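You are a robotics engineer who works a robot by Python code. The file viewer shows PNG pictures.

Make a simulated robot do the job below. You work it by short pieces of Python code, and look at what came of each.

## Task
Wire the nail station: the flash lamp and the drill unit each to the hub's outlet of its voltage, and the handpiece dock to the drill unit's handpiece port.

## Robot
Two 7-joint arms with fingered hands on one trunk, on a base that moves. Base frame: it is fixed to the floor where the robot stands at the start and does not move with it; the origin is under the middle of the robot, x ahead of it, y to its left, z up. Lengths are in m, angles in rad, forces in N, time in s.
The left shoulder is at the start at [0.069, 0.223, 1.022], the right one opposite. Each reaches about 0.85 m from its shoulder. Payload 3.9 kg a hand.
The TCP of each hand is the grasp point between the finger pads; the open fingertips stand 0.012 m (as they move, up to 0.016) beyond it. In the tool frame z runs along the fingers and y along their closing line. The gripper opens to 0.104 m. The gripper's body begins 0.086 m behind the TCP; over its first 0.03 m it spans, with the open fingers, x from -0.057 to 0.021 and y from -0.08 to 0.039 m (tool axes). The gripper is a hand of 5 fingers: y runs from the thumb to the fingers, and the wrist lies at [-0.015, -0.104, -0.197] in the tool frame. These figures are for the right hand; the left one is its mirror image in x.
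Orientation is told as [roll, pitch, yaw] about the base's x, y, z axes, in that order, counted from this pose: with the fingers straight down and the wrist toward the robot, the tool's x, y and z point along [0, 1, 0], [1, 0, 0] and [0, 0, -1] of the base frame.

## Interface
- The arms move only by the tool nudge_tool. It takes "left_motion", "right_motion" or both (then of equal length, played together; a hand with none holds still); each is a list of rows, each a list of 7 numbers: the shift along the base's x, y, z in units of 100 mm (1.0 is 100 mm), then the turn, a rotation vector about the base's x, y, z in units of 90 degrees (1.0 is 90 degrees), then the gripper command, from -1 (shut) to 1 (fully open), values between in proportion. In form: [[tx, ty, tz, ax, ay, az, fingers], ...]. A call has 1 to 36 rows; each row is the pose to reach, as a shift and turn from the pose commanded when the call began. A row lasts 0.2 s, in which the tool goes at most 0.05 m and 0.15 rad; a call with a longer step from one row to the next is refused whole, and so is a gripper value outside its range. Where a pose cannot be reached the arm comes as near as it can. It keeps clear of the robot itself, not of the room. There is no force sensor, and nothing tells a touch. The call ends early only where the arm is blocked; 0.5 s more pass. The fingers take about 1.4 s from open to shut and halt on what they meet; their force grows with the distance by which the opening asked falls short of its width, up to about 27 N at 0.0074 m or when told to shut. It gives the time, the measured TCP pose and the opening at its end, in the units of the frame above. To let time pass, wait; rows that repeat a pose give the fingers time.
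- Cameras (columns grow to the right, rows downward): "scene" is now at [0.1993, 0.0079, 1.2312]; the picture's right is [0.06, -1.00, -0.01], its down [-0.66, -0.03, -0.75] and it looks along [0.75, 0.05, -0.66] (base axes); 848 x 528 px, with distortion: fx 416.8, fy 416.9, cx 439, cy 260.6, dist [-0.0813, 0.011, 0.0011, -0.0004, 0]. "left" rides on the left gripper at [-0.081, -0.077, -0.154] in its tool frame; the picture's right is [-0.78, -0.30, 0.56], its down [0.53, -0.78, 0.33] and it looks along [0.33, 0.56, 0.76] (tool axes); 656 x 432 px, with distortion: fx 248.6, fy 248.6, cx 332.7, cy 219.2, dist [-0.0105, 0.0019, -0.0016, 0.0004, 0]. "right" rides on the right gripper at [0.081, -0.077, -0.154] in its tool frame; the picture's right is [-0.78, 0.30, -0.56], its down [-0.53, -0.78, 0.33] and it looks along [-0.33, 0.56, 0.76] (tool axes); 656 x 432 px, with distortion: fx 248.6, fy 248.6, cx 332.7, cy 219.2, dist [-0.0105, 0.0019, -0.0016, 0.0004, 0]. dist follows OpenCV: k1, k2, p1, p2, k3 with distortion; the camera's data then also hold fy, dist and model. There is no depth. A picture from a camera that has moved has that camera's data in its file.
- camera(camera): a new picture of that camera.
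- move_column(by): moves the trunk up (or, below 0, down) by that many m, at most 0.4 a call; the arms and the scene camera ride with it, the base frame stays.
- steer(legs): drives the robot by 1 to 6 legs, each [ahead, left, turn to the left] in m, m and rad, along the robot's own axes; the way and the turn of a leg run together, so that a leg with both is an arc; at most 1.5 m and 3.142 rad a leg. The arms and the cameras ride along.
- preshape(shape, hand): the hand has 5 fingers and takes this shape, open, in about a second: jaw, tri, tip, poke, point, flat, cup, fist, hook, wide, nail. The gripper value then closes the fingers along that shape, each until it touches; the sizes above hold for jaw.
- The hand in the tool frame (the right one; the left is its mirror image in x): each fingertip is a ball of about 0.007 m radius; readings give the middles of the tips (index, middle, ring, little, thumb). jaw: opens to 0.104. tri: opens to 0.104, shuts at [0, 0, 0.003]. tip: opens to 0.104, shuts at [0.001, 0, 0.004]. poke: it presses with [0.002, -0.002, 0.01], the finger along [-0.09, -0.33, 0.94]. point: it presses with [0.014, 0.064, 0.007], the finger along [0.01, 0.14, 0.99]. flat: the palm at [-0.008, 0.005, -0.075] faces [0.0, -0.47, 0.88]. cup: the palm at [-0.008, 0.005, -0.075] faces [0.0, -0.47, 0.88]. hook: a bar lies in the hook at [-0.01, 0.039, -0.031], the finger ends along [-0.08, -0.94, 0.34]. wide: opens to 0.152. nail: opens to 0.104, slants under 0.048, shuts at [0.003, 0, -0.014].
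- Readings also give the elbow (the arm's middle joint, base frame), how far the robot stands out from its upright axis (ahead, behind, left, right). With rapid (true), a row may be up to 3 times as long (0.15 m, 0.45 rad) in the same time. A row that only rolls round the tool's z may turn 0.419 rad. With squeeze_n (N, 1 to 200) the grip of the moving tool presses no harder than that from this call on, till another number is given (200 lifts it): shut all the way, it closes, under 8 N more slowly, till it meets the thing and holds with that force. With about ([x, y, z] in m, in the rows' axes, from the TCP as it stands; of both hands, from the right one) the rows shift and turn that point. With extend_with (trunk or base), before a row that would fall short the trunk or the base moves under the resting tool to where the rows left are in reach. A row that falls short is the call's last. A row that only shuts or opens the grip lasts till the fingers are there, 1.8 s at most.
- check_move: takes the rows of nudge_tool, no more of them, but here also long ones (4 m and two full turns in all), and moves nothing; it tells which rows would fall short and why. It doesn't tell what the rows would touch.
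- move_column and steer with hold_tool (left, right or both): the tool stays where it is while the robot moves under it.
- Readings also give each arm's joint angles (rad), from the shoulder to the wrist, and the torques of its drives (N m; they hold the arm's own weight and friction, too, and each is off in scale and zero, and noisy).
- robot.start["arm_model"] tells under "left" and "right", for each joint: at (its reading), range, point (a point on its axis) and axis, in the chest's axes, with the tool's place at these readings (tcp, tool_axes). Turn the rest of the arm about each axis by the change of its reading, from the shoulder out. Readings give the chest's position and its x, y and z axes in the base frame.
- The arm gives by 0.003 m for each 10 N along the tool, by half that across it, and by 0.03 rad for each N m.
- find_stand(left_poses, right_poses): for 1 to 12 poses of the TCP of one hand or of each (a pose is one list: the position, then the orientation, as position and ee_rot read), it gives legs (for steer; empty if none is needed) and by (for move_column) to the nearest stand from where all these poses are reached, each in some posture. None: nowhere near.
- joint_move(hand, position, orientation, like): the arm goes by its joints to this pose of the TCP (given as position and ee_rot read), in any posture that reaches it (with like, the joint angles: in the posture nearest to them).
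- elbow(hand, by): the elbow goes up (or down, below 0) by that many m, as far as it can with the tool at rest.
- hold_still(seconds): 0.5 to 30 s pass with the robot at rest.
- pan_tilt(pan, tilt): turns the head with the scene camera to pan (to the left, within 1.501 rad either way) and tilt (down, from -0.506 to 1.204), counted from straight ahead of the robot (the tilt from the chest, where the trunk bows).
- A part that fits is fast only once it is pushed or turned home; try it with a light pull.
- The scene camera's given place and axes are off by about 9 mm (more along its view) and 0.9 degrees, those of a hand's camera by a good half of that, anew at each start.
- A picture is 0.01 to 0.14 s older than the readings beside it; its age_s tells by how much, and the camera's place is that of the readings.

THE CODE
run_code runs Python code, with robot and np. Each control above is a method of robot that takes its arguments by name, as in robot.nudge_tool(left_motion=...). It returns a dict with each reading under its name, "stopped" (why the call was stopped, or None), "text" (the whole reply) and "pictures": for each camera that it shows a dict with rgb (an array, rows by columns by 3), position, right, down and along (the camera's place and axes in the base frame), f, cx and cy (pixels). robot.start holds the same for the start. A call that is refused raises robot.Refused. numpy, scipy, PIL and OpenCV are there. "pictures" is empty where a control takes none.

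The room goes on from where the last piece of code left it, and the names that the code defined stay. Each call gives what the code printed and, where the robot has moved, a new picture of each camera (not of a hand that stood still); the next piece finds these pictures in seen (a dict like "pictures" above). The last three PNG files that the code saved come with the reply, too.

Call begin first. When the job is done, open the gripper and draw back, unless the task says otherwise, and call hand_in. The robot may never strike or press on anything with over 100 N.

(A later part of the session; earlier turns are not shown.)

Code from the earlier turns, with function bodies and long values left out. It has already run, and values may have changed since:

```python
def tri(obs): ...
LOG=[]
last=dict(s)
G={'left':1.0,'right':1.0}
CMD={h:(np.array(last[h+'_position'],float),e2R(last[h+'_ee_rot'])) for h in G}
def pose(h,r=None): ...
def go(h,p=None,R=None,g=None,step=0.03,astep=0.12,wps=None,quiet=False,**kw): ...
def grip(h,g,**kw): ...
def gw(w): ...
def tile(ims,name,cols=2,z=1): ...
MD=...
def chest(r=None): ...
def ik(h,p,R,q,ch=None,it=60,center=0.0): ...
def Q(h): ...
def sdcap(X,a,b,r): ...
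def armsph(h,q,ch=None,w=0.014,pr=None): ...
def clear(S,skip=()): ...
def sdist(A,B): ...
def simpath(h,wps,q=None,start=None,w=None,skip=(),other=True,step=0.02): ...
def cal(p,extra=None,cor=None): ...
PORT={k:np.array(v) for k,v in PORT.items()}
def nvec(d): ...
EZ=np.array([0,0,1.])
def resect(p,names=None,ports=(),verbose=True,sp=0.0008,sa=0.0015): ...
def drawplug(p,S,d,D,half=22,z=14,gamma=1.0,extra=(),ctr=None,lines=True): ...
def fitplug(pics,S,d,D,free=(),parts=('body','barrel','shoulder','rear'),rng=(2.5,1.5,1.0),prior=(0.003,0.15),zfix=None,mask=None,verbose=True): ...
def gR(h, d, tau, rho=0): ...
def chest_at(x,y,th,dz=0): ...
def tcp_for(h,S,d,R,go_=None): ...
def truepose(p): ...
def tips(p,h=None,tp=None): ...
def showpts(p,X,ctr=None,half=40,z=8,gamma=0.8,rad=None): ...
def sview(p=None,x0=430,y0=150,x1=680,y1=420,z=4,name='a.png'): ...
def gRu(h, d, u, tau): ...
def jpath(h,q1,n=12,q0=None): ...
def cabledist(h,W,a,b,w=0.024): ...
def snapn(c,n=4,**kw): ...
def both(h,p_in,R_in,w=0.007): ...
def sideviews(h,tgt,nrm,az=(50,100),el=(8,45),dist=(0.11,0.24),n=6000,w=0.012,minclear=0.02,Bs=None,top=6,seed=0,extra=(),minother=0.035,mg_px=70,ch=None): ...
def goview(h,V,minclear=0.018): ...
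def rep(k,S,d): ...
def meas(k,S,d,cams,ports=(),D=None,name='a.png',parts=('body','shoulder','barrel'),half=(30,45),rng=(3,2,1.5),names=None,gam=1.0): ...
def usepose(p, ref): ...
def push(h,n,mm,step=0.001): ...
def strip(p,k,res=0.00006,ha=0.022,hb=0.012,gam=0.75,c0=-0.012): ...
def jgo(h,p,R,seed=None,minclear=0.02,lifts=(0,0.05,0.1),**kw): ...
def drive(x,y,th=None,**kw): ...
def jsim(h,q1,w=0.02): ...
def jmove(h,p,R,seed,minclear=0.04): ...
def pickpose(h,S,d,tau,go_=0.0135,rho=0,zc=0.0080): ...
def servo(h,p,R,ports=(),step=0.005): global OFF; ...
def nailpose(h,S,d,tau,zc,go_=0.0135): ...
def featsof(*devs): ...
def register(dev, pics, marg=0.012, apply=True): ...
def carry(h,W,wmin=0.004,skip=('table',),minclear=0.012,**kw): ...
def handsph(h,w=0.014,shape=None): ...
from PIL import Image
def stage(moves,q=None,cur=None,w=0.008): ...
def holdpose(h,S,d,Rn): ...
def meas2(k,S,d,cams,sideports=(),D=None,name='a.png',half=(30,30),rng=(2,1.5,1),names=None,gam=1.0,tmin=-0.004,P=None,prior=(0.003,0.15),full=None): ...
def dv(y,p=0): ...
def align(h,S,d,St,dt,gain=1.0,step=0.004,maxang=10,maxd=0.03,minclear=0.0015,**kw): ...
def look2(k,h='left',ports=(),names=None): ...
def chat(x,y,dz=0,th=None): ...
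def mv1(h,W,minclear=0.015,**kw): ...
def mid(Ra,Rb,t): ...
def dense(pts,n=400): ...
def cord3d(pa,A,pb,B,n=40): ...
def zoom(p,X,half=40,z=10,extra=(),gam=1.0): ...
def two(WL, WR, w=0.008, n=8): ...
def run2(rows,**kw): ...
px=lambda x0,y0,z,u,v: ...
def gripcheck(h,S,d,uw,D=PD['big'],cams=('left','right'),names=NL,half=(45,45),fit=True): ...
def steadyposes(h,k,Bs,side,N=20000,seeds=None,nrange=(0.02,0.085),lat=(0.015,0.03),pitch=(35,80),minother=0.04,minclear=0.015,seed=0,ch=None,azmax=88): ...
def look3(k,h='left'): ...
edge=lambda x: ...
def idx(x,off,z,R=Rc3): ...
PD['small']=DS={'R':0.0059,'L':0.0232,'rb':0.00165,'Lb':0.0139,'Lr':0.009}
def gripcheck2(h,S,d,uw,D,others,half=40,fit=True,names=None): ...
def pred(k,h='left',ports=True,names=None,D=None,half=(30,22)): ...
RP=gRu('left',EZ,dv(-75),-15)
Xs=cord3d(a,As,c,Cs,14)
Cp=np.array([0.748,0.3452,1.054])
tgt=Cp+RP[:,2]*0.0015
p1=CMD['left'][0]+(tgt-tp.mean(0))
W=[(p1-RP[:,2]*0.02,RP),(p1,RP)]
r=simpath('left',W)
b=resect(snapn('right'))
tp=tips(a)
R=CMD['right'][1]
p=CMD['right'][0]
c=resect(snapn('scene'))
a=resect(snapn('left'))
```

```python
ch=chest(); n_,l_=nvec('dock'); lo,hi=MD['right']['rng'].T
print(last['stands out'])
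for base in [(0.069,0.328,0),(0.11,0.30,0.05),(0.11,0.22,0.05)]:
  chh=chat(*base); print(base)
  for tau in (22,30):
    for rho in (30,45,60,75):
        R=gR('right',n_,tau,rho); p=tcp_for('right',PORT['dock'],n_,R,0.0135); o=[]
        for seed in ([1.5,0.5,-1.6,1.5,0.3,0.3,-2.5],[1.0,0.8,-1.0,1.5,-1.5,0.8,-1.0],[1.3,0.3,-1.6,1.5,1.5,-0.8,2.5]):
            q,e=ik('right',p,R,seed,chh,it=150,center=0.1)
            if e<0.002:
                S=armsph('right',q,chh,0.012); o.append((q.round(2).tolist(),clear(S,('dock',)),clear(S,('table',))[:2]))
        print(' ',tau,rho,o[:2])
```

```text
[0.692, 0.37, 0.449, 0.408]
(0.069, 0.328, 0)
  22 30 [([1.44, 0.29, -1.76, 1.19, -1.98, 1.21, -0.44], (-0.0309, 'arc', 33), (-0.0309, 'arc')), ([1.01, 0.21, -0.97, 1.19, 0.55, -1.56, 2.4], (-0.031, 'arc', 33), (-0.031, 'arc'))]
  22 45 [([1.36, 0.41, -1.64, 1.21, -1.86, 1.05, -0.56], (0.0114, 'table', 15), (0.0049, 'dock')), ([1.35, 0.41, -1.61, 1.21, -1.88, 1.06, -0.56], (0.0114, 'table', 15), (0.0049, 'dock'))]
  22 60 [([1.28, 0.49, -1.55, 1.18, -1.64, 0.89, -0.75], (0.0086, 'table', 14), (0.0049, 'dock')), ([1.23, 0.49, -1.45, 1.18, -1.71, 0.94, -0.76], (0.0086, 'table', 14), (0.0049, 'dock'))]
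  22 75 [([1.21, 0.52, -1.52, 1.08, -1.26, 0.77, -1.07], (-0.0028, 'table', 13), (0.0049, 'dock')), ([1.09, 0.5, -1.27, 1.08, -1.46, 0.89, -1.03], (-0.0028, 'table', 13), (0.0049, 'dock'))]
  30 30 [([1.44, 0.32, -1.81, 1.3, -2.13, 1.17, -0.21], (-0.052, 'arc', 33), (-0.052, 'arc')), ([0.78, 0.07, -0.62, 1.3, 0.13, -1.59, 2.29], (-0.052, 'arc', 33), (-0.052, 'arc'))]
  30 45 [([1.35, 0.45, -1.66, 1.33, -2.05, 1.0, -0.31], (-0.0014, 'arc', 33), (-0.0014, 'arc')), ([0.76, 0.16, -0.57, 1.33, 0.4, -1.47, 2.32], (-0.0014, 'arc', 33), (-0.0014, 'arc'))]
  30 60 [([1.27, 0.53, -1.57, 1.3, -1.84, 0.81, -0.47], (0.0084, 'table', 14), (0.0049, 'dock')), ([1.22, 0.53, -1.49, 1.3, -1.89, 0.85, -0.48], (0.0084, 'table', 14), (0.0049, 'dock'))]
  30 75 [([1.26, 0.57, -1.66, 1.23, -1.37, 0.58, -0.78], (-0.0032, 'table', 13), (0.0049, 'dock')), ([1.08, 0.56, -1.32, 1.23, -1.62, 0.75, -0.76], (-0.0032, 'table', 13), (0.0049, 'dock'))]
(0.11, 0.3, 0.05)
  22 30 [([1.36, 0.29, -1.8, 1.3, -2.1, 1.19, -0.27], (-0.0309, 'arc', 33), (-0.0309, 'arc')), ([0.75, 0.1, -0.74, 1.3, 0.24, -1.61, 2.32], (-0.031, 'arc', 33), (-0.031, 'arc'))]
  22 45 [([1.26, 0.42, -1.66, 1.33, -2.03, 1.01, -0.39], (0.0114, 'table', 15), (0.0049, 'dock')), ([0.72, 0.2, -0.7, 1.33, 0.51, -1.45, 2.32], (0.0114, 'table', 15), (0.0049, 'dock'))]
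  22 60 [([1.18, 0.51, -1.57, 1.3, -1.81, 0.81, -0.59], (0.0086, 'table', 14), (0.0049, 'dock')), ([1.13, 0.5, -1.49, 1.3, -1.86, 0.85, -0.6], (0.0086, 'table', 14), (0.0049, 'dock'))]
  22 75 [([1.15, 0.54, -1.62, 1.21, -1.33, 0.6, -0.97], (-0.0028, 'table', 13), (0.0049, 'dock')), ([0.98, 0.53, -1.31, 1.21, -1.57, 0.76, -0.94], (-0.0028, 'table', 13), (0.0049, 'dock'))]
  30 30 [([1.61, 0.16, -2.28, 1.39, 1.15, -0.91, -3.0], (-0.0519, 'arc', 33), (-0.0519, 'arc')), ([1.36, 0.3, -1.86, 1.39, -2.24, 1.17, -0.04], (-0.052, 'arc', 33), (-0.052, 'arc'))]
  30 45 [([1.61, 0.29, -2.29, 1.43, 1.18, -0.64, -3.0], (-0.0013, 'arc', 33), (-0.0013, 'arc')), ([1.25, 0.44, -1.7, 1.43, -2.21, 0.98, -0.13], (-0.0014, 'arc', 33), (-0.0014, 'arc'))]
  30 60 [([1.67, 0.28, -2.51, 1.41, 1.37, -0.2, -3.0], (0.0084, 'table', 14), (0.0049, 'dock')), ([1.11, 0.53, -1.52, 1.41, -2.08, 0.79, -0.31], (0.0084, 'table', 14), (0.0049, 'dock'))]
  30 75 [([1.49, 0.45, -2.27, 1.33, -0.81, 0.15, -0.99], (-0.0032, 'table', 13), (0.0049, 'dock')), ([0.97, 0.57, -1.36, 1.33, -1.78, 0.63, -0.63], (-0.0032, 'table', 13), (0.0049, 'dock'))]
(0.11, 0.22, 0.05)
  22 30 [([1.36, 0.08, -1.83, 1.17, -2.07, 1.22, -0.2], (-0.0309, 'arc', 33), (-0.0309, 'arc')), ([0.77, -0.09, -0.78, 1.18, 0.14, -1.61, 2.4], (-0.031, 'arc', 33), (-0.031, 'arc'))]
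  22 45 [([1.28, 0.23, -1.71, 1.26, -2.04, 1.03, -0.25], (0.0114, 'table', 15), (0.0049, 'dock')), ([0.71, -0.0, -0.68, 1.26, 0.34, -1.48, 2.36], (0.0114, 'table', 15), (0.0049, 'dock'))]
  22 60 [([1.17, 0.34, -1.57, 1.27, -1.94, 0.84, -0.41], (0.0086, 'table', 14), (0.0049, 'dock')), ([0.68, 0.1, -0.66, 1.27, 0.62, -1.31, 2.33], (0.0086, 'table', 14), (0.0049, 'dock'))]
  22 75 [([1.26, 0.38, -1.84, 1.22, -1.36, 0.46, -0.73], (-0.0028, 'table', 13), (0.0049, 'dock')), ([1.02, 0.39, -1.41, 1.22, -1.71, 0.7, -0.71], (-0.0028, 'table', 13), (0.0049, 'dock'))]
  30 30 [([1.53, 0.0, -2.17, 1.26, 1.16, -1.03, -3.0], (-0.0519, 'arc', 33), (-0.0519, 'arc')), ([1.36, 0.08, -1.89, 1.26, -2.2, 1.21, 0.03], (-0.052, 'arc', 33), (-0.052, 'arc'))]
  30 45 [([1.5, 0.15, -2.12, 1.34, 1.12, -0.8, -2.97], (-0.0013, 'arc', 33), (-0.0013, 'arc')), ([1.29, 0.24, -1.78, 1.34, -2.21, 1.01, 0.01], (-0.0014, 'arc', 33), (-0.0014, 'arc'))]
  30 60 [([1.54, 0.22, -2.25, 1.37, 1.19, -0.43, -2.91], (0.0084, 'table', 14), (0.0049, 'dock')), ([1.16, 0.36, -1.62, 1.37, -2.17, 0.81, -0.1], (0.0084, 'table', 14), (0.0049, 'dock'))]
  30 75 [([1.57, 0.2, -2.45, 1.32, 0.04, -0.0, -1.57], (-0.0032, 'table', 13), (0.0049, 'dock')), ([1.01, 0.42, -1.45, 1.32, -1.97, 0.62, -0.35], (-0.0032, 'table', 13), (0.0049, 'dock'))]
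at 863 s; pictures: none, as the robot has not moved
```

```python
REL=np.array([0.682,0.451,0.83]); out=[]
for base in [(0.069,0.328,0),(0.069,0.328,0.08)]:
  chh=chat(*base)
  for P in [(0.68,0.40,1.13),(0.68,0.44,1.14),(0.72,0.42,1.14),(0.72,0.38,1.13),(0.65,0.44,1.14),(0.70,0.48,1.14)]:
    P=np.array(P); RL=gRu('left',EZ,dv(-75),-25)
    qL,eL=ik('left',P,RL,Q('left'),chh,center=0.05); SL=armsph('left',qL,chh,0.003)
    S=P-EZ*0.107+np.array([0,-0.005,0]); print(base[2],P,round(np.linalg.norm(P-REL),3),round(eL,3),qL.round(2))
    for yr in (35,50,65,80):
        RR=gRu('right',-EZ,dv(yr),22); pR=tcp_for('right',S,-EZ,RR,0.0135)
        qR,eR=ik('right',pR,RR,Q('right'),chh,center=0.1,it=200); SR=armsph('right',qR,chh,0.024)
        A=P+np.array([-0.045,0.015,-0.03]); sd=(sdcap(SR[:,:3],A,REL+[-0.03,0,0.03],0.002)-SR[:,3]).min()
        print('    ',yr,round(eR,3),'hands',round(sdist(SL,SR),3),'strand',round(sd,3),clear(SR),qR.round(2))
```

```text
0 [0.68 0.4  1.13] 0.304 0.0 [ 0.89  0.71 -0.47  1.86  0.88 -1.01  1.51]
     35 0.0 hands 0.026 strand 0.008 (-0.006, 'arc', 23) [ 1.48  0.24 -1.53  1.19 -0.67  0.55  0.7 ]
     50 0.0 hands 0.027 strand 0.015 (0.031, 'stem', 23) [ 1.43  0.11 -1.37  0.83 -0.61  1.02  0.45]
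     65 0.016 hands 0.035 strand 0.014 (0.0521, 'arc', 31) [ 1.5  -0.11 -1.42  0.33 -0.49  1.49  0.21]
     80 0.066 hands 0.058 strand 0.028 (0.0578, 'handpiece', 23) [ 1.56 -0.12 -1.76  0.33 -0.15  1.69  0.08]
0 [0.68 0.44 1.14] 0.31 0.0 [ 0.88  0.82 -0.43  1.85  1.02 -0.98  1.44]
     35 0.0 hands 0.026 strand 0.003 (0.0199, 'arc', 27) [ 1.51  0.15 -1.55  1.14 -0.67  0.51  0.75]
     50 0.0 hands 0.027 strand 0.006 (0.0443, 'arc', 23) [ 1.46  0.01 -1.38  0.77 -0.62  0.99  0.47]
     65 0.021 hands 0.038 strand 0.005 (0.0535, 'arc', 31) [ 1.52 -0.17 -1.48  0.33 -0.42  1.43  0.23]
     80 0.071 hands 0.064 strand 0.026 (0.0642, 'arc', 31) [ 1.58 -0.17 -1.78  0.33 -0.11  1.64  0.1 ]
0 [0.72 0.42 1.14] 0.314 0.0 [ 0.98  0.71 -0.5   1.68  0.99 -0.96  1.38]
     35 0.0 hands 0.026 strand 0.005 (0.033, 'arc', 27) [ 1.47  0.07 -1.43  0.89 -0.69  0.7   0.64]
     50 0.002 hands 0.028 strand 0.015 (0.054, 'arc', 31) [ 1.51 -0.23 -1.3   0.16 -0.6   1.3   0.28]
     65 0.054 hands 0.057 strand 0.019 (0.0634, 'arc', 31) [ 1.57 -0.13 -1.72  0.33 -0.16  1.44  0.18]
     80 0.103 hands 0.084 strand 0.041 (0.0672, 'handpiece', 23) [ 1.6  -0.14 -1.87  0.33 -0.02  1.66  0.08]
0 [0.72 0.38 1.13] 0.311 0.0 [ 0.98  0.62 -0.53  1.68  0.87 -0.97  1.44]
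     35 0.0 hands 0.026 strand 0.01 (0.0226, 'stem', 23) [ 1.44  0.16 -1.42  0.94 -0.67  0.73  0.6 ]
     50 0.0 hands 0.027 strand 0.021 (0.049, 'handpiece', 23) [ 1.49 -0.12 -1.33  0.27 -0.58  1.31  0.27]
     65 0.05 hands 0.053 strand 0.021 (0.0517, 'handpiece', 23) [ 1.55 -0.07 -1.7   0.33 -0.18  1.49  0.15]
     80 0.099 hands 0.079 strand 0.039 (0.0541, 'handpiece', 23) [ 1.59 -0.08 -1.86  0.33 -0.04  1.71  0.05]
0 [0.65 0.44 1.14] 0.312 0.0 [ 0.82  0.86 -0.39  1.97  1.   -1.    1.51]
     35 0.0 hands 0.026 strand -0.003 (0.0151, 'arc', 27) [ 1.58  0.21 -1.67  1.31 -0.58  0.38  0.75]
     50 0.0 hands 0.027 strand 0.003 (0.0211, 'arc', 23) [ 1.45  0.12 -1.41  1.02 -0.64  0.87  0.56]
     65 0.0 hands 0.028 strand 0.009 (0.0502, 'arc', 31) [ 1.49 -0.12 -1.38  0.47 -0.54  1.38  0.28]
     80 0.044 hands 0.047 strand 0.023 (0.0594, 'arc', 31) [ 1.56 -0.18 -1.66  0.33 -0.24  1.65  0.13]
0 [0.7  0.48 1.14] 0.312 0.0 [ 0.9   0.88 -0.43  1.73  1.16 -0.91  1.3 ]
     35 0.0 hands 0.026 strand -0.005 (0.0479, 'arc', 31) [ 1.48 -0.02 -1.49  0.92 -0.72  0.58  0.73]
     50 0.0 hands 0.027 strand 0.005 (0.053, 'arc', 31) [ 1.49 -0.25 -1.36  0.34 -0.59  1.13  0.36]
     65 0.047 hands 0.054 strand 0.01 (0.059, 'arc', 31) [ 1.56 -0.22 -1.69  0.33 -0.19  1.36  0.21]
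     80 0.096 hands 0.082 strand 0.034 (0.0687, 'arc', 31) [ 1.6  -0.23 -1.86  0.33 -0.01  1.58  0.11]
0.08 [0.68 0.4  1.13] 0.304 0.0 [ 0.7   0.71 -0.48  1.84  0.81 -0.84  1.46]
     35 0.0 hands 0.026 strand 0.008 (-0.006, 'arc', 23) [ 1.32  0.21 -1.51  1.1  -0.64  0.55  0.51]
     50 0.0 hands 0.027 strand 0.015 (0.031, 'stem', 23) [ 1.31  0.05 -1.37  0.71 -0.62  1.05  0.29]
     65 0.027 hands 0.037 strand 0.013 (0.0564, 'stem', 23) [ 1.39 -0.1  -1.54  0.33 -0.4   1.44  0.08]
     80 0.075 hands 0.059 strand 0.028 (0.0623, 'arc', 23) [ 1.46 -0.11 -1.8   0.33 -0.16  1.65 -0.03]
0.08 [0.68 0.44 1.14] 0.31 0.0 [ 0.69  0.82 -0.45  1.84  0.95 -0.79  1.4 ]
     35 0.0 hands 0.026 strand 0.003 (0.0199, 'arc', 27) [ 1.35  0.12 -1.53  1.06 -0.65  0.51  0.56]
     50 0.0 hands 0.027 strand 0.006 (0.0443, 'arc', 23) [ 1.33 -0.04 -1.37  0.65 -0.63  1.01  0.31]
     65 0.031 hands 0.04 strand 0.006 (0.0585, 'arc', 23) [ 1.41 -0.16 -1.58  0.33 -0.36  1.39  0.1 ]
     80 0.079 hands 0.064 strand 0.028 (0.0638, 'arc', 23) [ 1.47 -0.17 -1.82  0.33 -0.13  1.6  -0.  ]
0.08 [0.72 0.42 1.14] 0.314 0.0 [ 0.81  0.72 -0.52  1.67  0.95 -0.79  1.34]
     35 0.0 hands 0.026 strand 0.005 (0.033, 'arc', 27) [ 1.33  0.03 -1.41  0.78 -0.66  0.7   0.46]
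     50 0.016 hands 0.035 strand 0.01 (0.0585, 'arc', 23) [ 1.37 -0.15 -1.36  0.33 -0.57  1.18  0.2 ]
     65 0.061 hands 0.056 strand 0.022 (0.0644, 'arc', 23) [ 1.43 -0.27 -1.76  0.03 -0.15  1.56  0.04]
     80 0.111 hands 0.078 strand 0.044 (0.0683, 'arc', 23) [ 1.5  -0.14 -1.9   0.33 -0.04  1.61 -0.02]
0.08 [0.72 0.38 1.13] 0.311 0.0 [ 0.81  0.62 -0.54  1.67  0.82 -0.81  1.4 ]
     35 0.0 hands 0.026 strand 0.01 (0.0226, 'stem', 23) [ 1.3   0.12 -1.4   0.83 -0.64  0.74  0.42]
     50 0.012 hands 0.033 strand 0.019 (0.0593, 'stem', 23) [ 1.35 -0.08 -1.32  0.33 -0.61  1.24  0.17]
     65 0.06 hands 0.053 strand 0.025 (0.0638, 'handpiece', 23) [ 1.44 -0.07 -1.75  0.33 -0.17  1.45  0.04]
     80 0.108 hands 0.073 strand 0.041 (0.0677, 'handpiece', 23) [ 1.48 -0.08 -1.89  0.33 -0.06  1.66 -0.05]
0.08 [0.65 0.44 1.14] 0.312 0.0 [ 0.61  0.86 -0.39  1.96  0.91 -0.82  1.47]
     35 0.0 hands 0.026 strand -0.003 (0.0151, 'arc', 27) [ 1.4   0.19 -1.65  1.24 -0.56  0.37  0.56]
     50 0.0 hands 0.027 strand 0.003 (0.0211, 'arc', 23) [ 1.3   0.09 -1.41  0.93 -0.66  0.88  0.4 ]
     65 0.001 hands 0.028 strand 0.008 (0.06, 'arc', 23) [ 1.38 -0.25 -1.33  0.17 -0.62  1.48  0.09]
     80 0.053 hands 0.049 strand 0.023 (0.0607, 'arc', 23) [ 1.45 -0.18 -1.72  0.33 -0.24  1.6   0.01]
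0.08 [0.7  0.48 1.14] 0.312 0.0 [ 0.72  0.9  -0.47  1.73  1.14 -0.72  1.25]
     35 0.0 hands 0.026 strand -0.005 (0.0588, 'arc', 27) [ 1.33 -0.06 -1.46  0.82 -0.69  0.58  0.53]
     50 0.008 hands 0.032 strand -0.002 (0.0676, 'arc', 31) [ 1.35 -0.27 -1.27  0.29 -0.69  1.12  0.23]
     65 0.056 hands 0.057 strand 0.017 (0.0702, 'arc', 23) [ 1.45 -0.22 -1.75  0.33 -0.17  1.32  0.1 ]
     80 0.104 hands 0.077 strand 0.04 (0.0738, 'arc', 23) [ 1.5  -0.22 -1.89  0.33 -0.03  1.54  0.01]
at 863 s; pictures: none, as the robot has not moved
```

```python
ch=chest(); P=np.array([0.695,0.375,1.125]); RL=gRu('left',EZ,dv(-75),-25); uw=dv(50)
S=P-EZ*0.107+np.array([0,-0.005,0]); RR=gRu('right',-EZ,uw,22); pR=tcp_for('right',S,-EZ,RR,0.0135)
Rc=CMD['right'][1]
WR=[([0.675,0.27,1.14],Rc),([0.66,0.275,1.12],RR)]
WL=[(P,RL)]
WR2=[(pR-RR[:,2]*0.06+EZ*0.0,RR)]
stage([('right',WR),('left',WL),('right',WR2),('right',[(pR,RR)])],w=0.02)
print(pR)
```

```text
right [ 1.7   0.41 -1.66  1.03 -0.24  1.1   0.4 ] 0.0 (0.0923, 'arc', 23, 8) 0.083 sep 0.134
left [ 0.92  0.63 -0.51  1.8   0.82 -1.    1.51] 0.0 (0.0968, 'wall', 13, 0) 0.07 sep 0.106
right [ 1.55  0.33 -1.59  1.06 -0.35  0.98  0.37] 0.0 (0.0489, 'arc', 23, 4) 0.059 sep 0.094
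right [ 1.5   0.1  -1.54  0.71 -0.39  1.09  0.32] 0.0 (0.0449, 'arc', 23, 0) 0.022 sep 0.093
[0.6929 0.3675 1.0328]
at 863 s; pictures: none, as the robot has not moved
```

```python
if mv1('right',WR) and carry('left',[(np.array(p),R) for p,R in WL],wmin=-1):
    robot.hold_still(seconds=1.0)
    b=resect(snapn('right')); c=resect(snapn('scene')); a=resect(snapn('left'))
    tile([zoom(b,S,60,6,extra=[S]),zoom(c,S,60,6,extra=[S])],'a.png',2)
```

```text
right at [0.6609 0.2753 1.1209] rpy [-67.9  -0.1 140.1] err mm [0.9 0.3 0.9] deg [-0.   0.1  0.1] w 0.0234
left at [0.6944 0.3731 1.1269] rpy [-65.    0.2  15.2] err mm [-0.6 -1.9  1.9] deg [-0.   0.2  0.2] w 0.0002
resect 308 right 6 max px 0.16 TdrC [ 0.1  0.7 -0.6] [-0.12 -0.05  0.03]
resect 309 scene 16 max px 0.21 TlD [-0.2  0.9 -0. ] [0.06 0.04 0.03]
resect 310 left 2 max px 0.1 TkC [ 0.9  0.6 -0.3] [-0.07  0.07 -0.03]
at 870 s; pictures: scene, right, left, a.png
```

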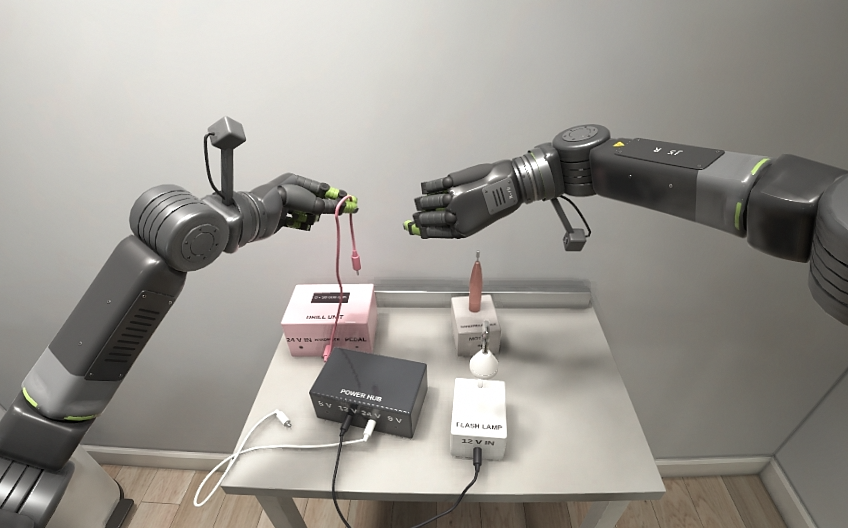

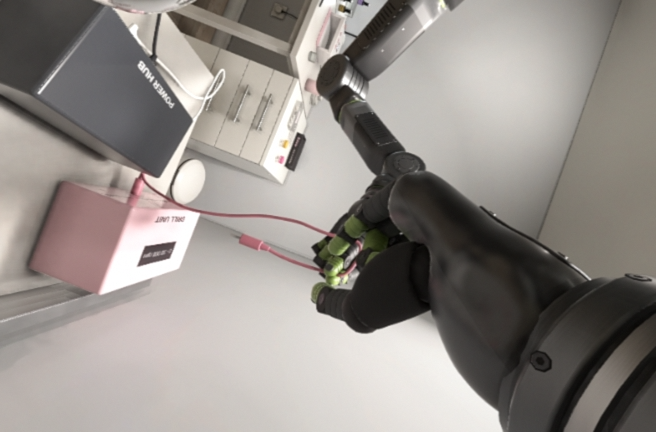

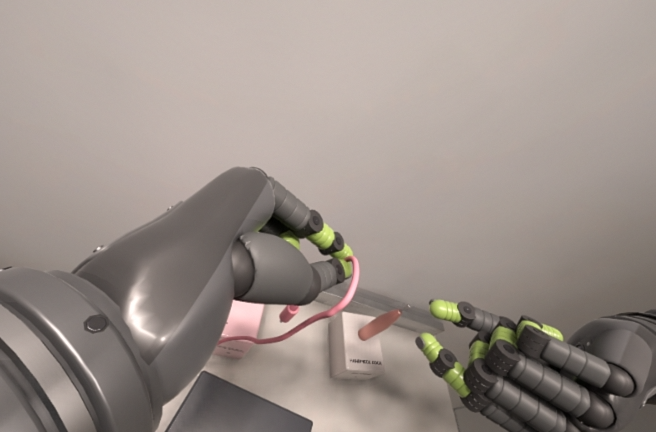

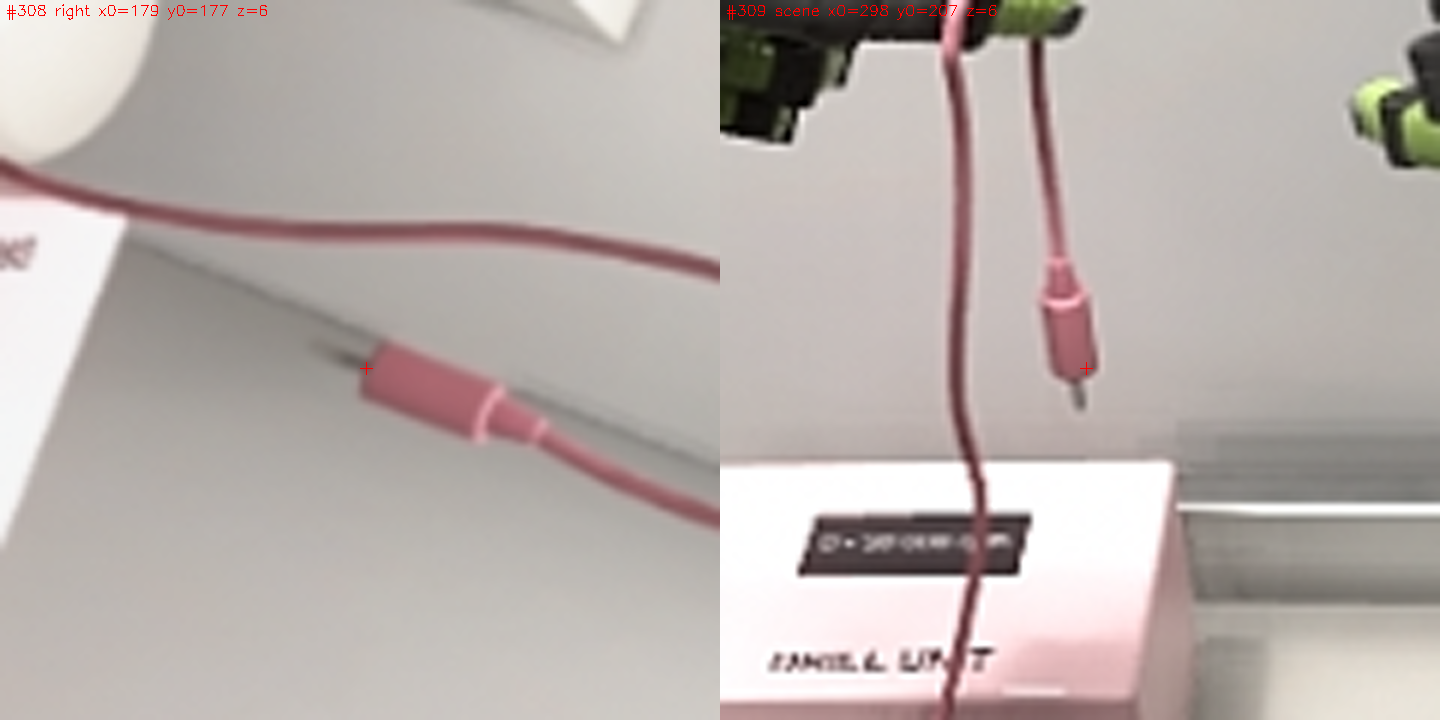

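```python
S0=tri([(cal(b),px(179,177,6,373,368)),(cal(c),px(298,207,6,1075-720,370))]); R0=tri([(cal(b),px(179,177,6,492,415)),(cal(c),px(298,207,6,1064-720,296))])
print(S0,R0); d=S0[0]-R0[0]; print(np.linalg.norm(d)); d/=np.linalg.norm(d)
S,d,_=fitplug([b,c,a],S0[0],d,DS,parts=('body','shoulder','barrel'))
print(S,d)
A=[px(179,177,6,u,v) for u,v in [(715,270),(600,245),(480,232),(340,232),(200,220),(100,200),(5,168)]]
B=[px(298,207,6,u-720,v) for u,v in [(953,30),(962,130),(962,230),(957,330),(962,420),(980,490),(975,580),(948,710)]]
Xl=cord3d(b,A,c,B,12); print(Xl)
tile([drawplug(b,S,d,DS,22,12),drawplug(c,S,d,DS,22,12),drawplug(a,S,d,DS,22,12)],'a.png',3)
```

```text
(array([0.6951, 0.3728, 1.018 ]), [array([-0.2, -0.2]), array([-0. , -0.2])]) (array([0.6951, 0.3727, 1.0421]), [array([-0.5, -0.6]), array([-0. , -0.6])])
0.024048981989742823
plug S [0.6955 0.3728 1.0184] yaw/pitch [ 64.1 -88.7] {} n [43, 40, 34] med 0.39
[0.6955 0.3728 1.0184] [ 0.0096  0.0199 -0.9998]
[[0.6568 0.392  1.0713]
 [0.659  0.3946 1.0577]
 [0.6619 0.3969 1.044 ]
 [0.6655 0.3983 1.0306]
 [0.6699 0.3988 1.0175]
 [0.6751 0.399  1.0047]
 [0.6802 0.3997 0.9916]
 [0.6848 0.4015 0.9776]
 [0.6891 0.4045 0.9629]
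 [0.6929 0.409  0.947 ]
 [0.696  0.4142 0.9302]
 [0.6977 0.4197 0.9127]]
at 870 s; pictures: a.png
```

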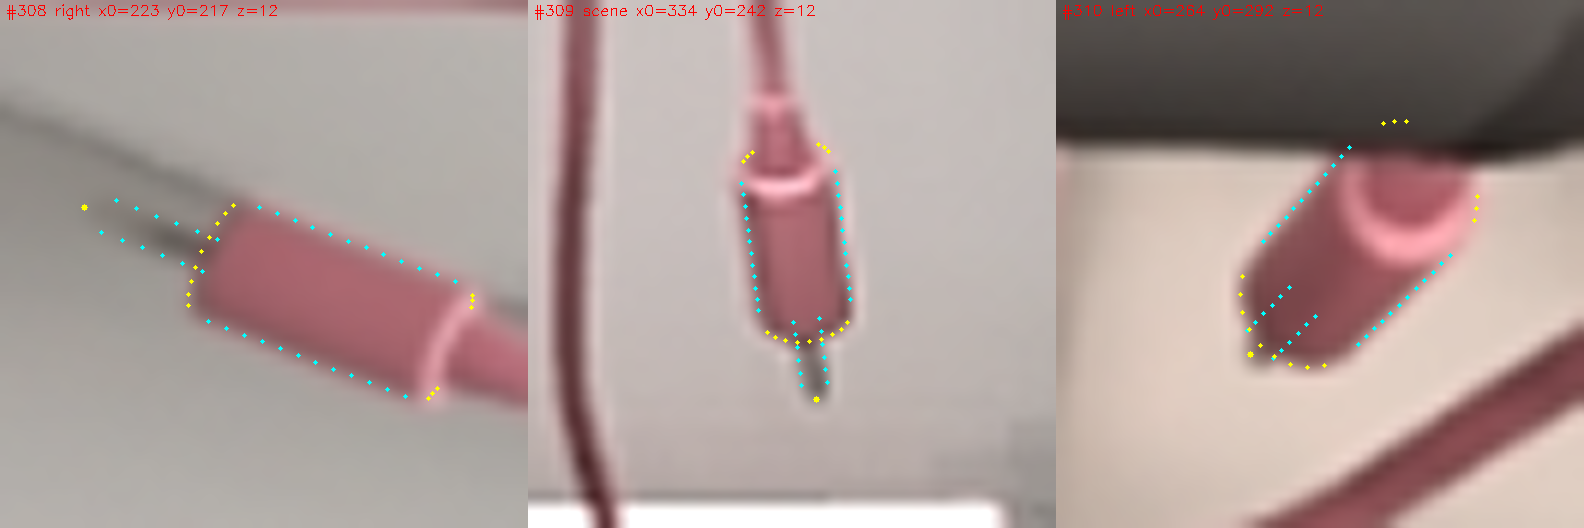

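```python
RR=gRu('right',d,uw,22); pR=tcp_for('right',S,d,RR,0.0135)
Hs=handsph('right',0.022); X=Hs[:,:3]@RR.T+pR; print('strand',min((sdcap(X,Xl[i],Xl[i+1],0.002)-Hs[:,3]).min() for i in range(len(Xl)-1)))
grip('right',gw(0.022))
W=[(pR-RR[:,2]*0.07,RR),(pR-RR[:,2]*0.022,RR)]
if mv1('right',W,step=0.015):
    c=resect(snapn('scene')); a=resect(snapn('left'))
    S,d,P_,e=gripcheck2('right',S,d,uw,DS,[c,a]); print(e)
```

```text
strand 0.010006250458721918
Traceback (most recent call last):
  File "code5", line 37, in grip
    def grip(h,g,**kw): return go(h,g=g,**kw)
                               ~~^^^^^^^^^^^^
  File "code5", line 32, in go
    pm,Rm=pose(h); e=pm-CMD[h][0]; ea=Rot.from_matrix(Rm@CMD[h][1].T).as_rotvec()
          ~~~~^^^
  File "code5", line 6, in pose
    return np.array(r[h+'_position'],float),e2R(r[h+'_ee_rot'])
                                            ~~~^^^^^^^^^^^^^^^^
  File "code3", line 3, in e2R
    def e2R(e): return Rot.from_euler('xyz',e).as_matrix()@R0
                       ~~~~~~~~~~~~~~~~~~~~~~~~~~~~~~~~~~~^~~
ValueError: setting an array element with a sequence. The requested array has an inhomogeneous shape after 1 dimensions. The detected shape was (2,) + inhomogeneous part.
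at 870 s; pictures: scene
```

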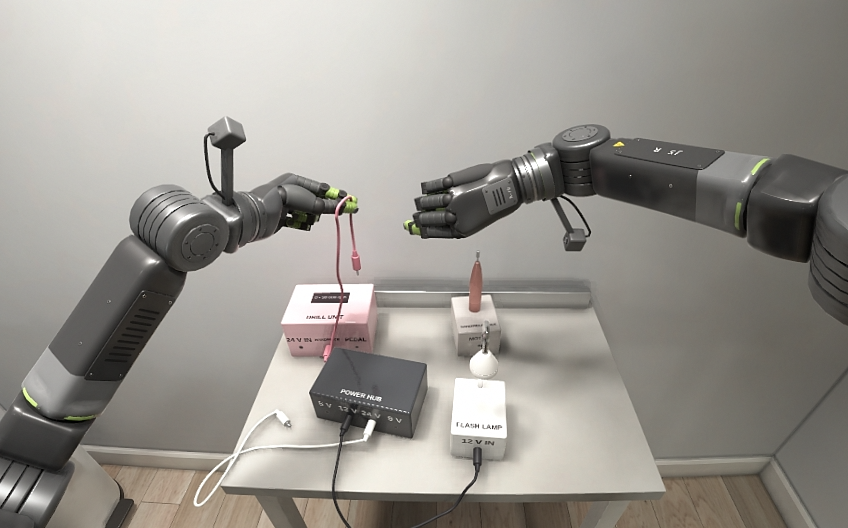

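```python
R0=np.array([[0,1,0],[1,0,0],[0,0,-1.]])
import dis, types, builtins
def gl(code):
    s={i.argval for i in dis.get_instructions(code) if i.opname=='LOAD_GLOBAL'}
    for c_ in code.co_consts:
        if isinstance(c_,types.CodeType): s|=gl(c_)
    return s
use={}
for k,v in list(globals().items()):
    if isinstance(v,types.FunctionType) and v.__globals__ is globals():
        for g_ in gl(v.__code__):
            if g_ in globals() and not callable(globals()[g_]) and not isinstance(globals()[g_],types.ModuleType): use.setdefault(g_,[]).append(k)
print({k:(v if len(v)<5 else len(v)) for k,v in use.items()})
print(pose('right'),CMD['right'],G,last['right_grip_width'])
```

```text
{'R0': ['e2R', 'R2e'], 'G': 9, 'last': 14, 'robot': 7, 'LOG': 5, 'CMD': 12, 'MD': 7, 'TN': ['sds', 'path_to'], 'ZT': ['sds', 'idx', 'pickpose', 'nailpose'], 'BOX': 5, 'TY': ['sds'], 'CAPS': ['sds', 'register'], 'CT': ['viewposes', 'sideviews', 'f', 'steadyposes'], 'COR': 5, 'YAW': ['nvec', 'updboxes', 'register'], 'EZ': 10, 'PORT': 11, 'RAD': ['findport'], 'TOP': ['addfeat', 'updboxes'], 'FEAT': 5, 'FO': ['addfeat', 'updboxes'], 'DIM': ['updboxes'], 'BASE0': ['chest_at'], 'CH0': ['chest_at'], 'SEED': ['allik'], 'GO': ['tcp_for'], 'CTM': ['truepose'], 'PD': 5, 'IT': ['idx'], 'OFF': ['idx', 'servo'], 'ch': ['stage'], 'INH': ['holdpose', 'pred']}
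(array([0.6608, 0.2754, 1.1208]), array([[-0.2458, -0.7664,  0.5935],
       [-0.2874,  0.6424,  0.7105],
       [-0.9257,  0.004 , -0.3781]])) (array([0.66 , 0.275, 1.12 ]), array([[-0.2408, -0.766 ,  0.596 ],
       [-0.287 ,  0.6428,  0.7103],
       [-0.9272,  0.    , -0.3746]])) {'left': -1, 'right': -0.5769230769230769} 0.0218
at 870 s; pictures: none, as the robot has not moved
```

```python
W=[(pR-RR[:,2]*0.07,RR),(pR-RR[:,2]*0.022,RR)]
if mv1('right',W,step=0.015):
    c=resect(snapn('scene')); a=resect(snapn('left'))
    S,d,P_,e=gripcheck2('right',S,d,uw,DS,[c,a]); print(e)
```

```text
right at [0.6781 0.3555 1.0401] rpy [-68.6  -0.4 140.1] err mm [-2.   1.3 -0.9] deg [-0.4  0.4  0.1] w 0.0218
resect 311 scene 13 max px 0.13 Th24 [0.1 1.3 0.4] [0.07 0.   0.04]
resect 312 nothing
resect 313 right 4 max px 0.15 TdrD [-0.3  0.7 -1.5] [-0.05 -0.03  0.02]
plug S [0.6948 0.3734 1.0192] yaw/pitch [107.6 -89. ] {} n [42, 27, 35] med 0.53
tips rel shoulder: along -20.4 u -21.3 y 0.3
[-0.0139 -0.0164  0.0202]
at 873 s; pictures: scene, right, a.png
```

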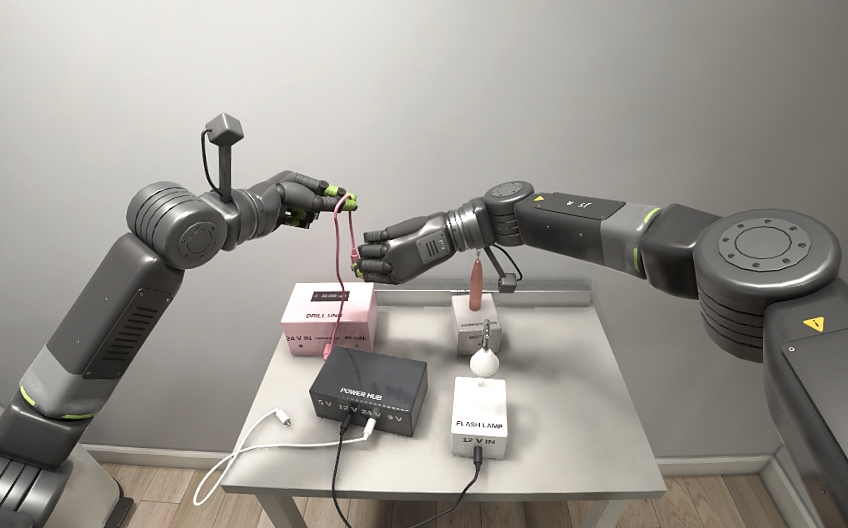

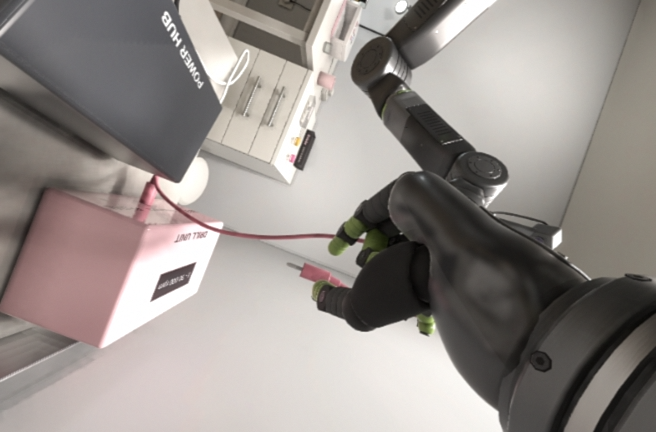

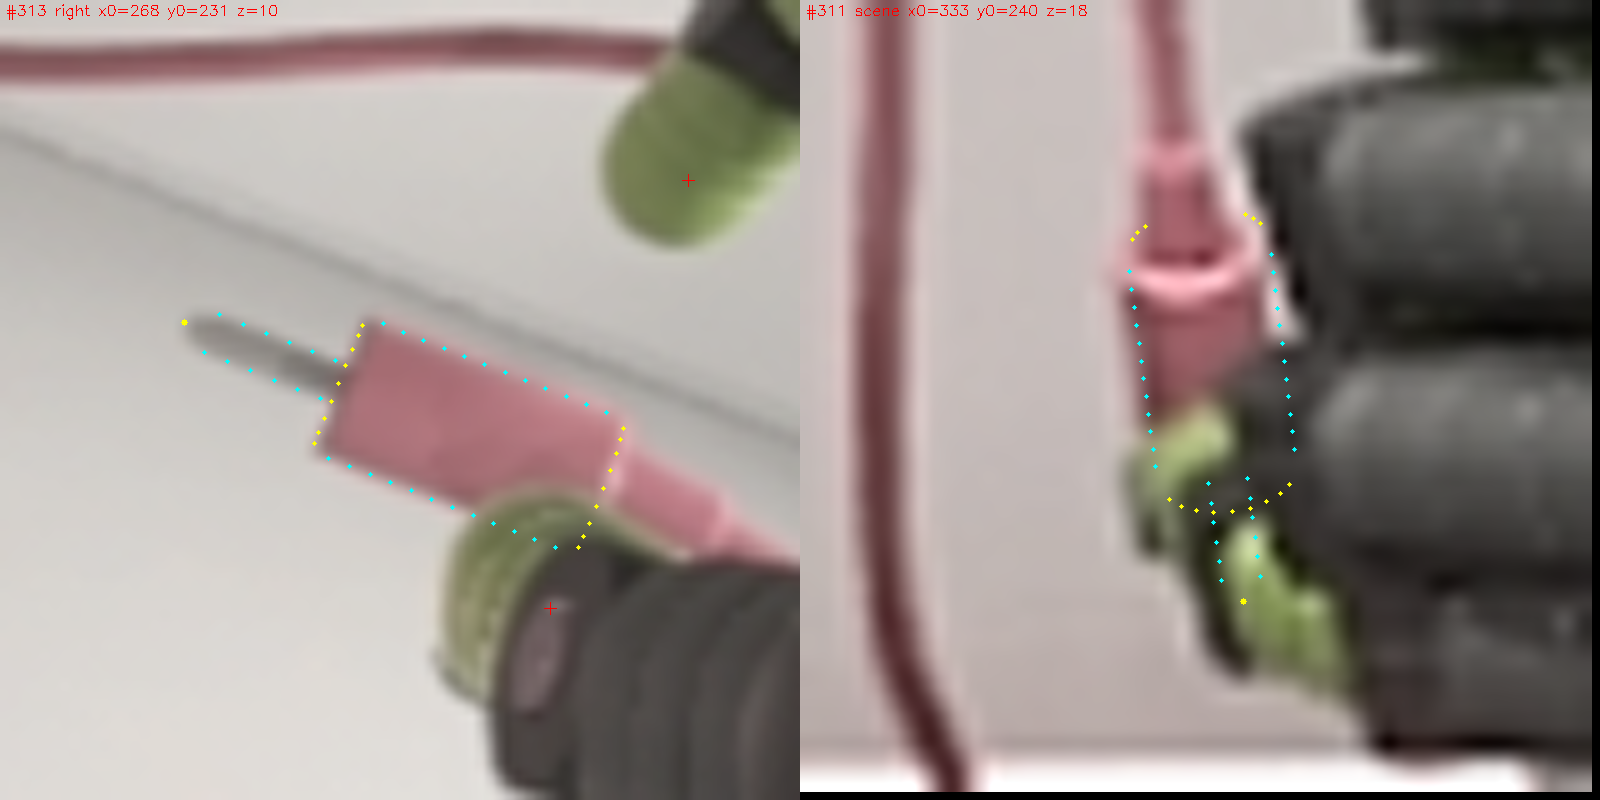

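```python
print(LOG[310]['rd']['left_position'],LOG[312]['rd']['left_position'] if isinstance(LOG,dict) else '')
print(type(LOG), LOG[310]['id'])
go('right',CMD['right'][0]-e-d*0.0135,step=0.005)
c=resect(snapn('scene')); a=resect(snapn('left'))
S,d,P_,e=gripcheck2('right',S,d,uw,DS,[a],fit=True); print(e, last['left_position'])
tile([zoom(c,S,40,10,extra=[S]),zoom(a,S,40,10,extra=[S]+list(tips(P_[0])))],'b.png',2)
```

```text
[0.6944, 0.3731, 1.1269] 
<class 'list'> 310
right at [0.6934 0.3719 1.0353] rpy [-68.9  -0.2 140.1] err mm [-0.6  1.5  1.1] deg [-0.3  0.1  0.1] w 0.0218
resect 314 scene 13 max px 0.15 Th12 [0.1 1.3 0.4] [0.08 0.   0.04]
resect 315 nothing
resect 316 right 4 max px 0.08 TdrC [-0.3  0.8 -1. ] [-0.02 -0.   -0.04]
plug S [0.6946 0.3739 1.0196] yaw/pitch [ 79.2 -88.4] {} n [43, 29] med 0.38
tips rel shoulder: along -13.7 u 0.8 y -1.6
[ 0.0015 -0.0007  0.0137] [0.6944, 0.3742, 1.1271]
at 874 s; pictures: scene, right, a.png, b.png
```

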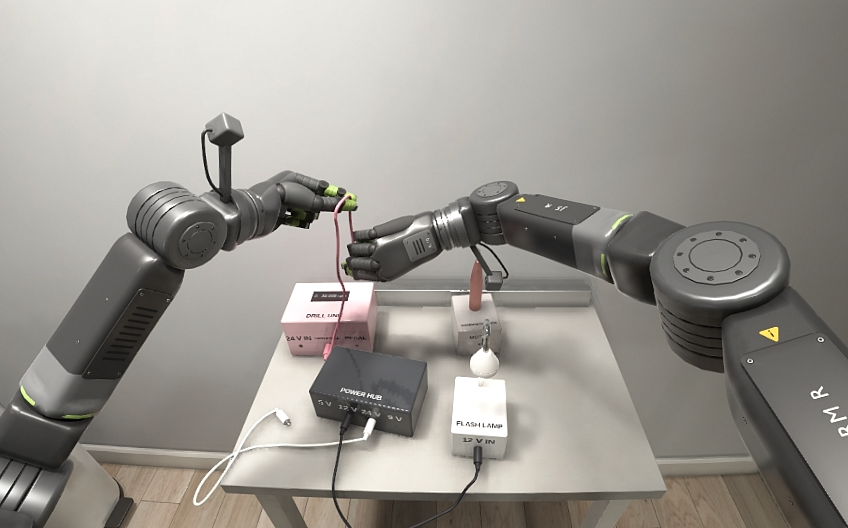

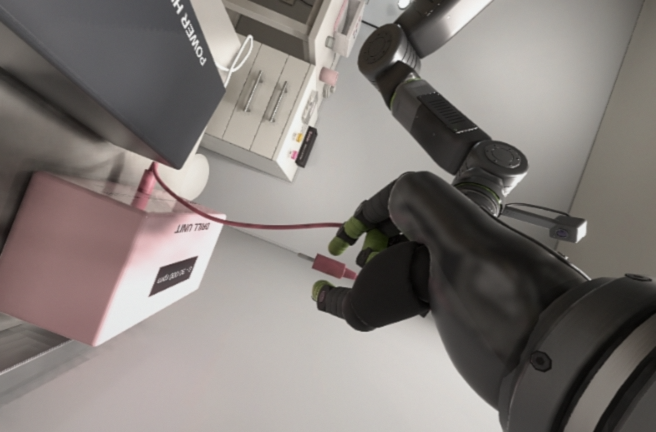

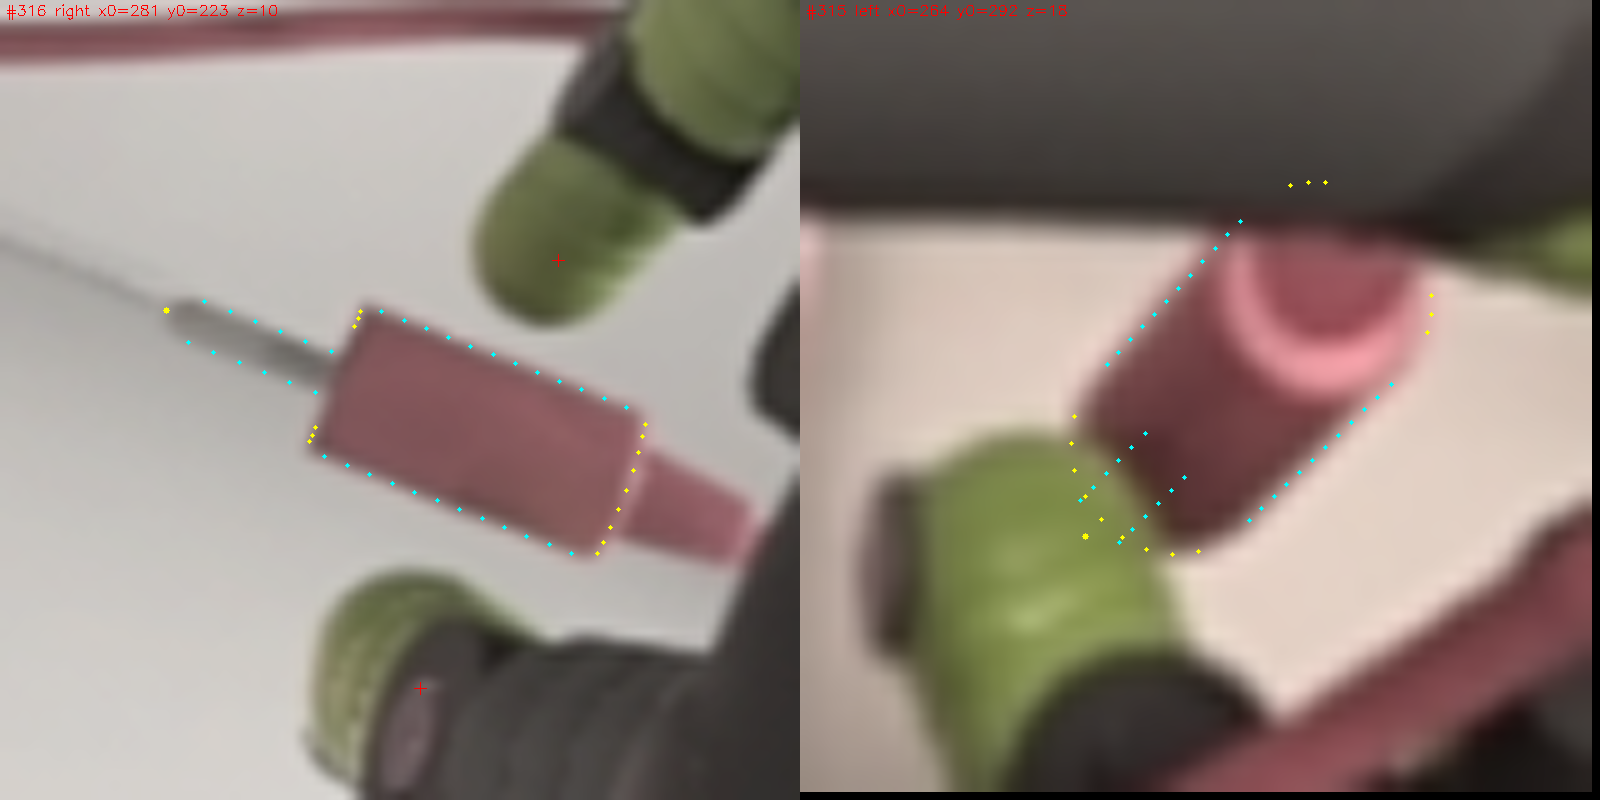

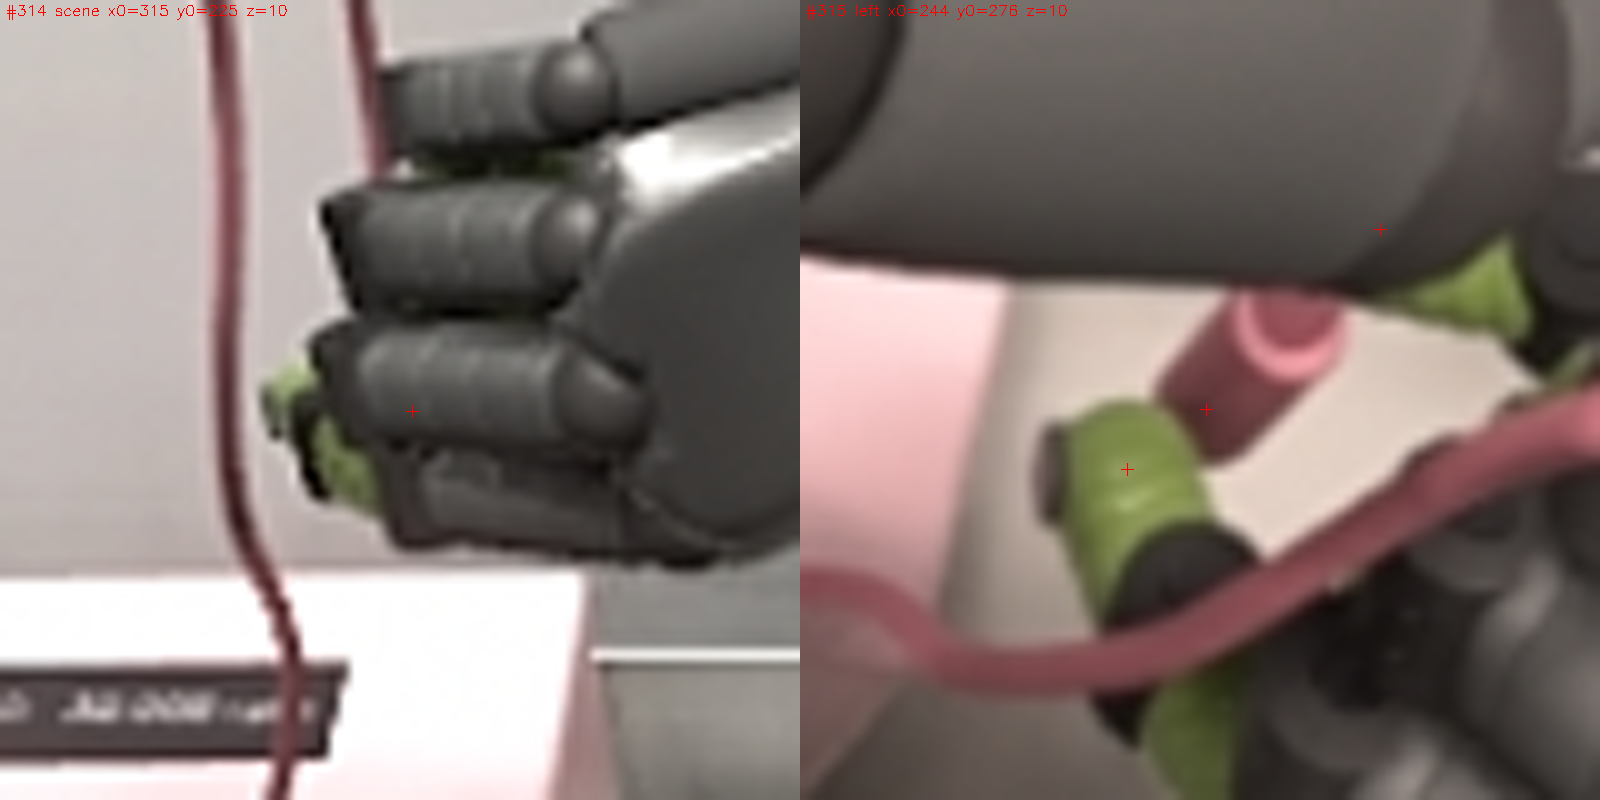

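```python
go('right',CMD['right'][0]-uw*0.0005+RR[:,1]*0.0007,step=0.002)
a=snapn('left'); a['adj']=LOG[310]['adj'].copy()
S,d,P_,e=gripcheck2('right',S,d,uw,DS,[a],fit=True); print(e, last['left_position'],last['right_fingertips'])
```

```text
right at [0.6935 0.3717 1.0347] rpy [-68.8  -0.4 140.2] err mm [0.4 1.2 0.4] deg [-0.3  0.4  0.2] w 0.0218
resect 318 right 4 max px 0.06 TdrC [-0.6  0.7 -1.3] [-0.02 -0.04 -0.01]
plug S [0.6942 0.3723 1.0194] yaw/pitch [ 80.3 -88.1] {} n [43, 31] med 0.42
tips rel shoulder: along -13.5 u 2.5 y -0.3
[0.0016 0.0014 0.0136] [0.6945, 0.3744, 1.127] [[-0.0005, 0.0181, 0.0044], [-0.0088, -0.0039, -0.0467], [-0.0256, -0.0077, -0.0557], [-0.0375, -0.0087, -0.0623], [-0.0003, -0.0191, 0.0032]]
at 875 s; pictures: scene, a.png
```

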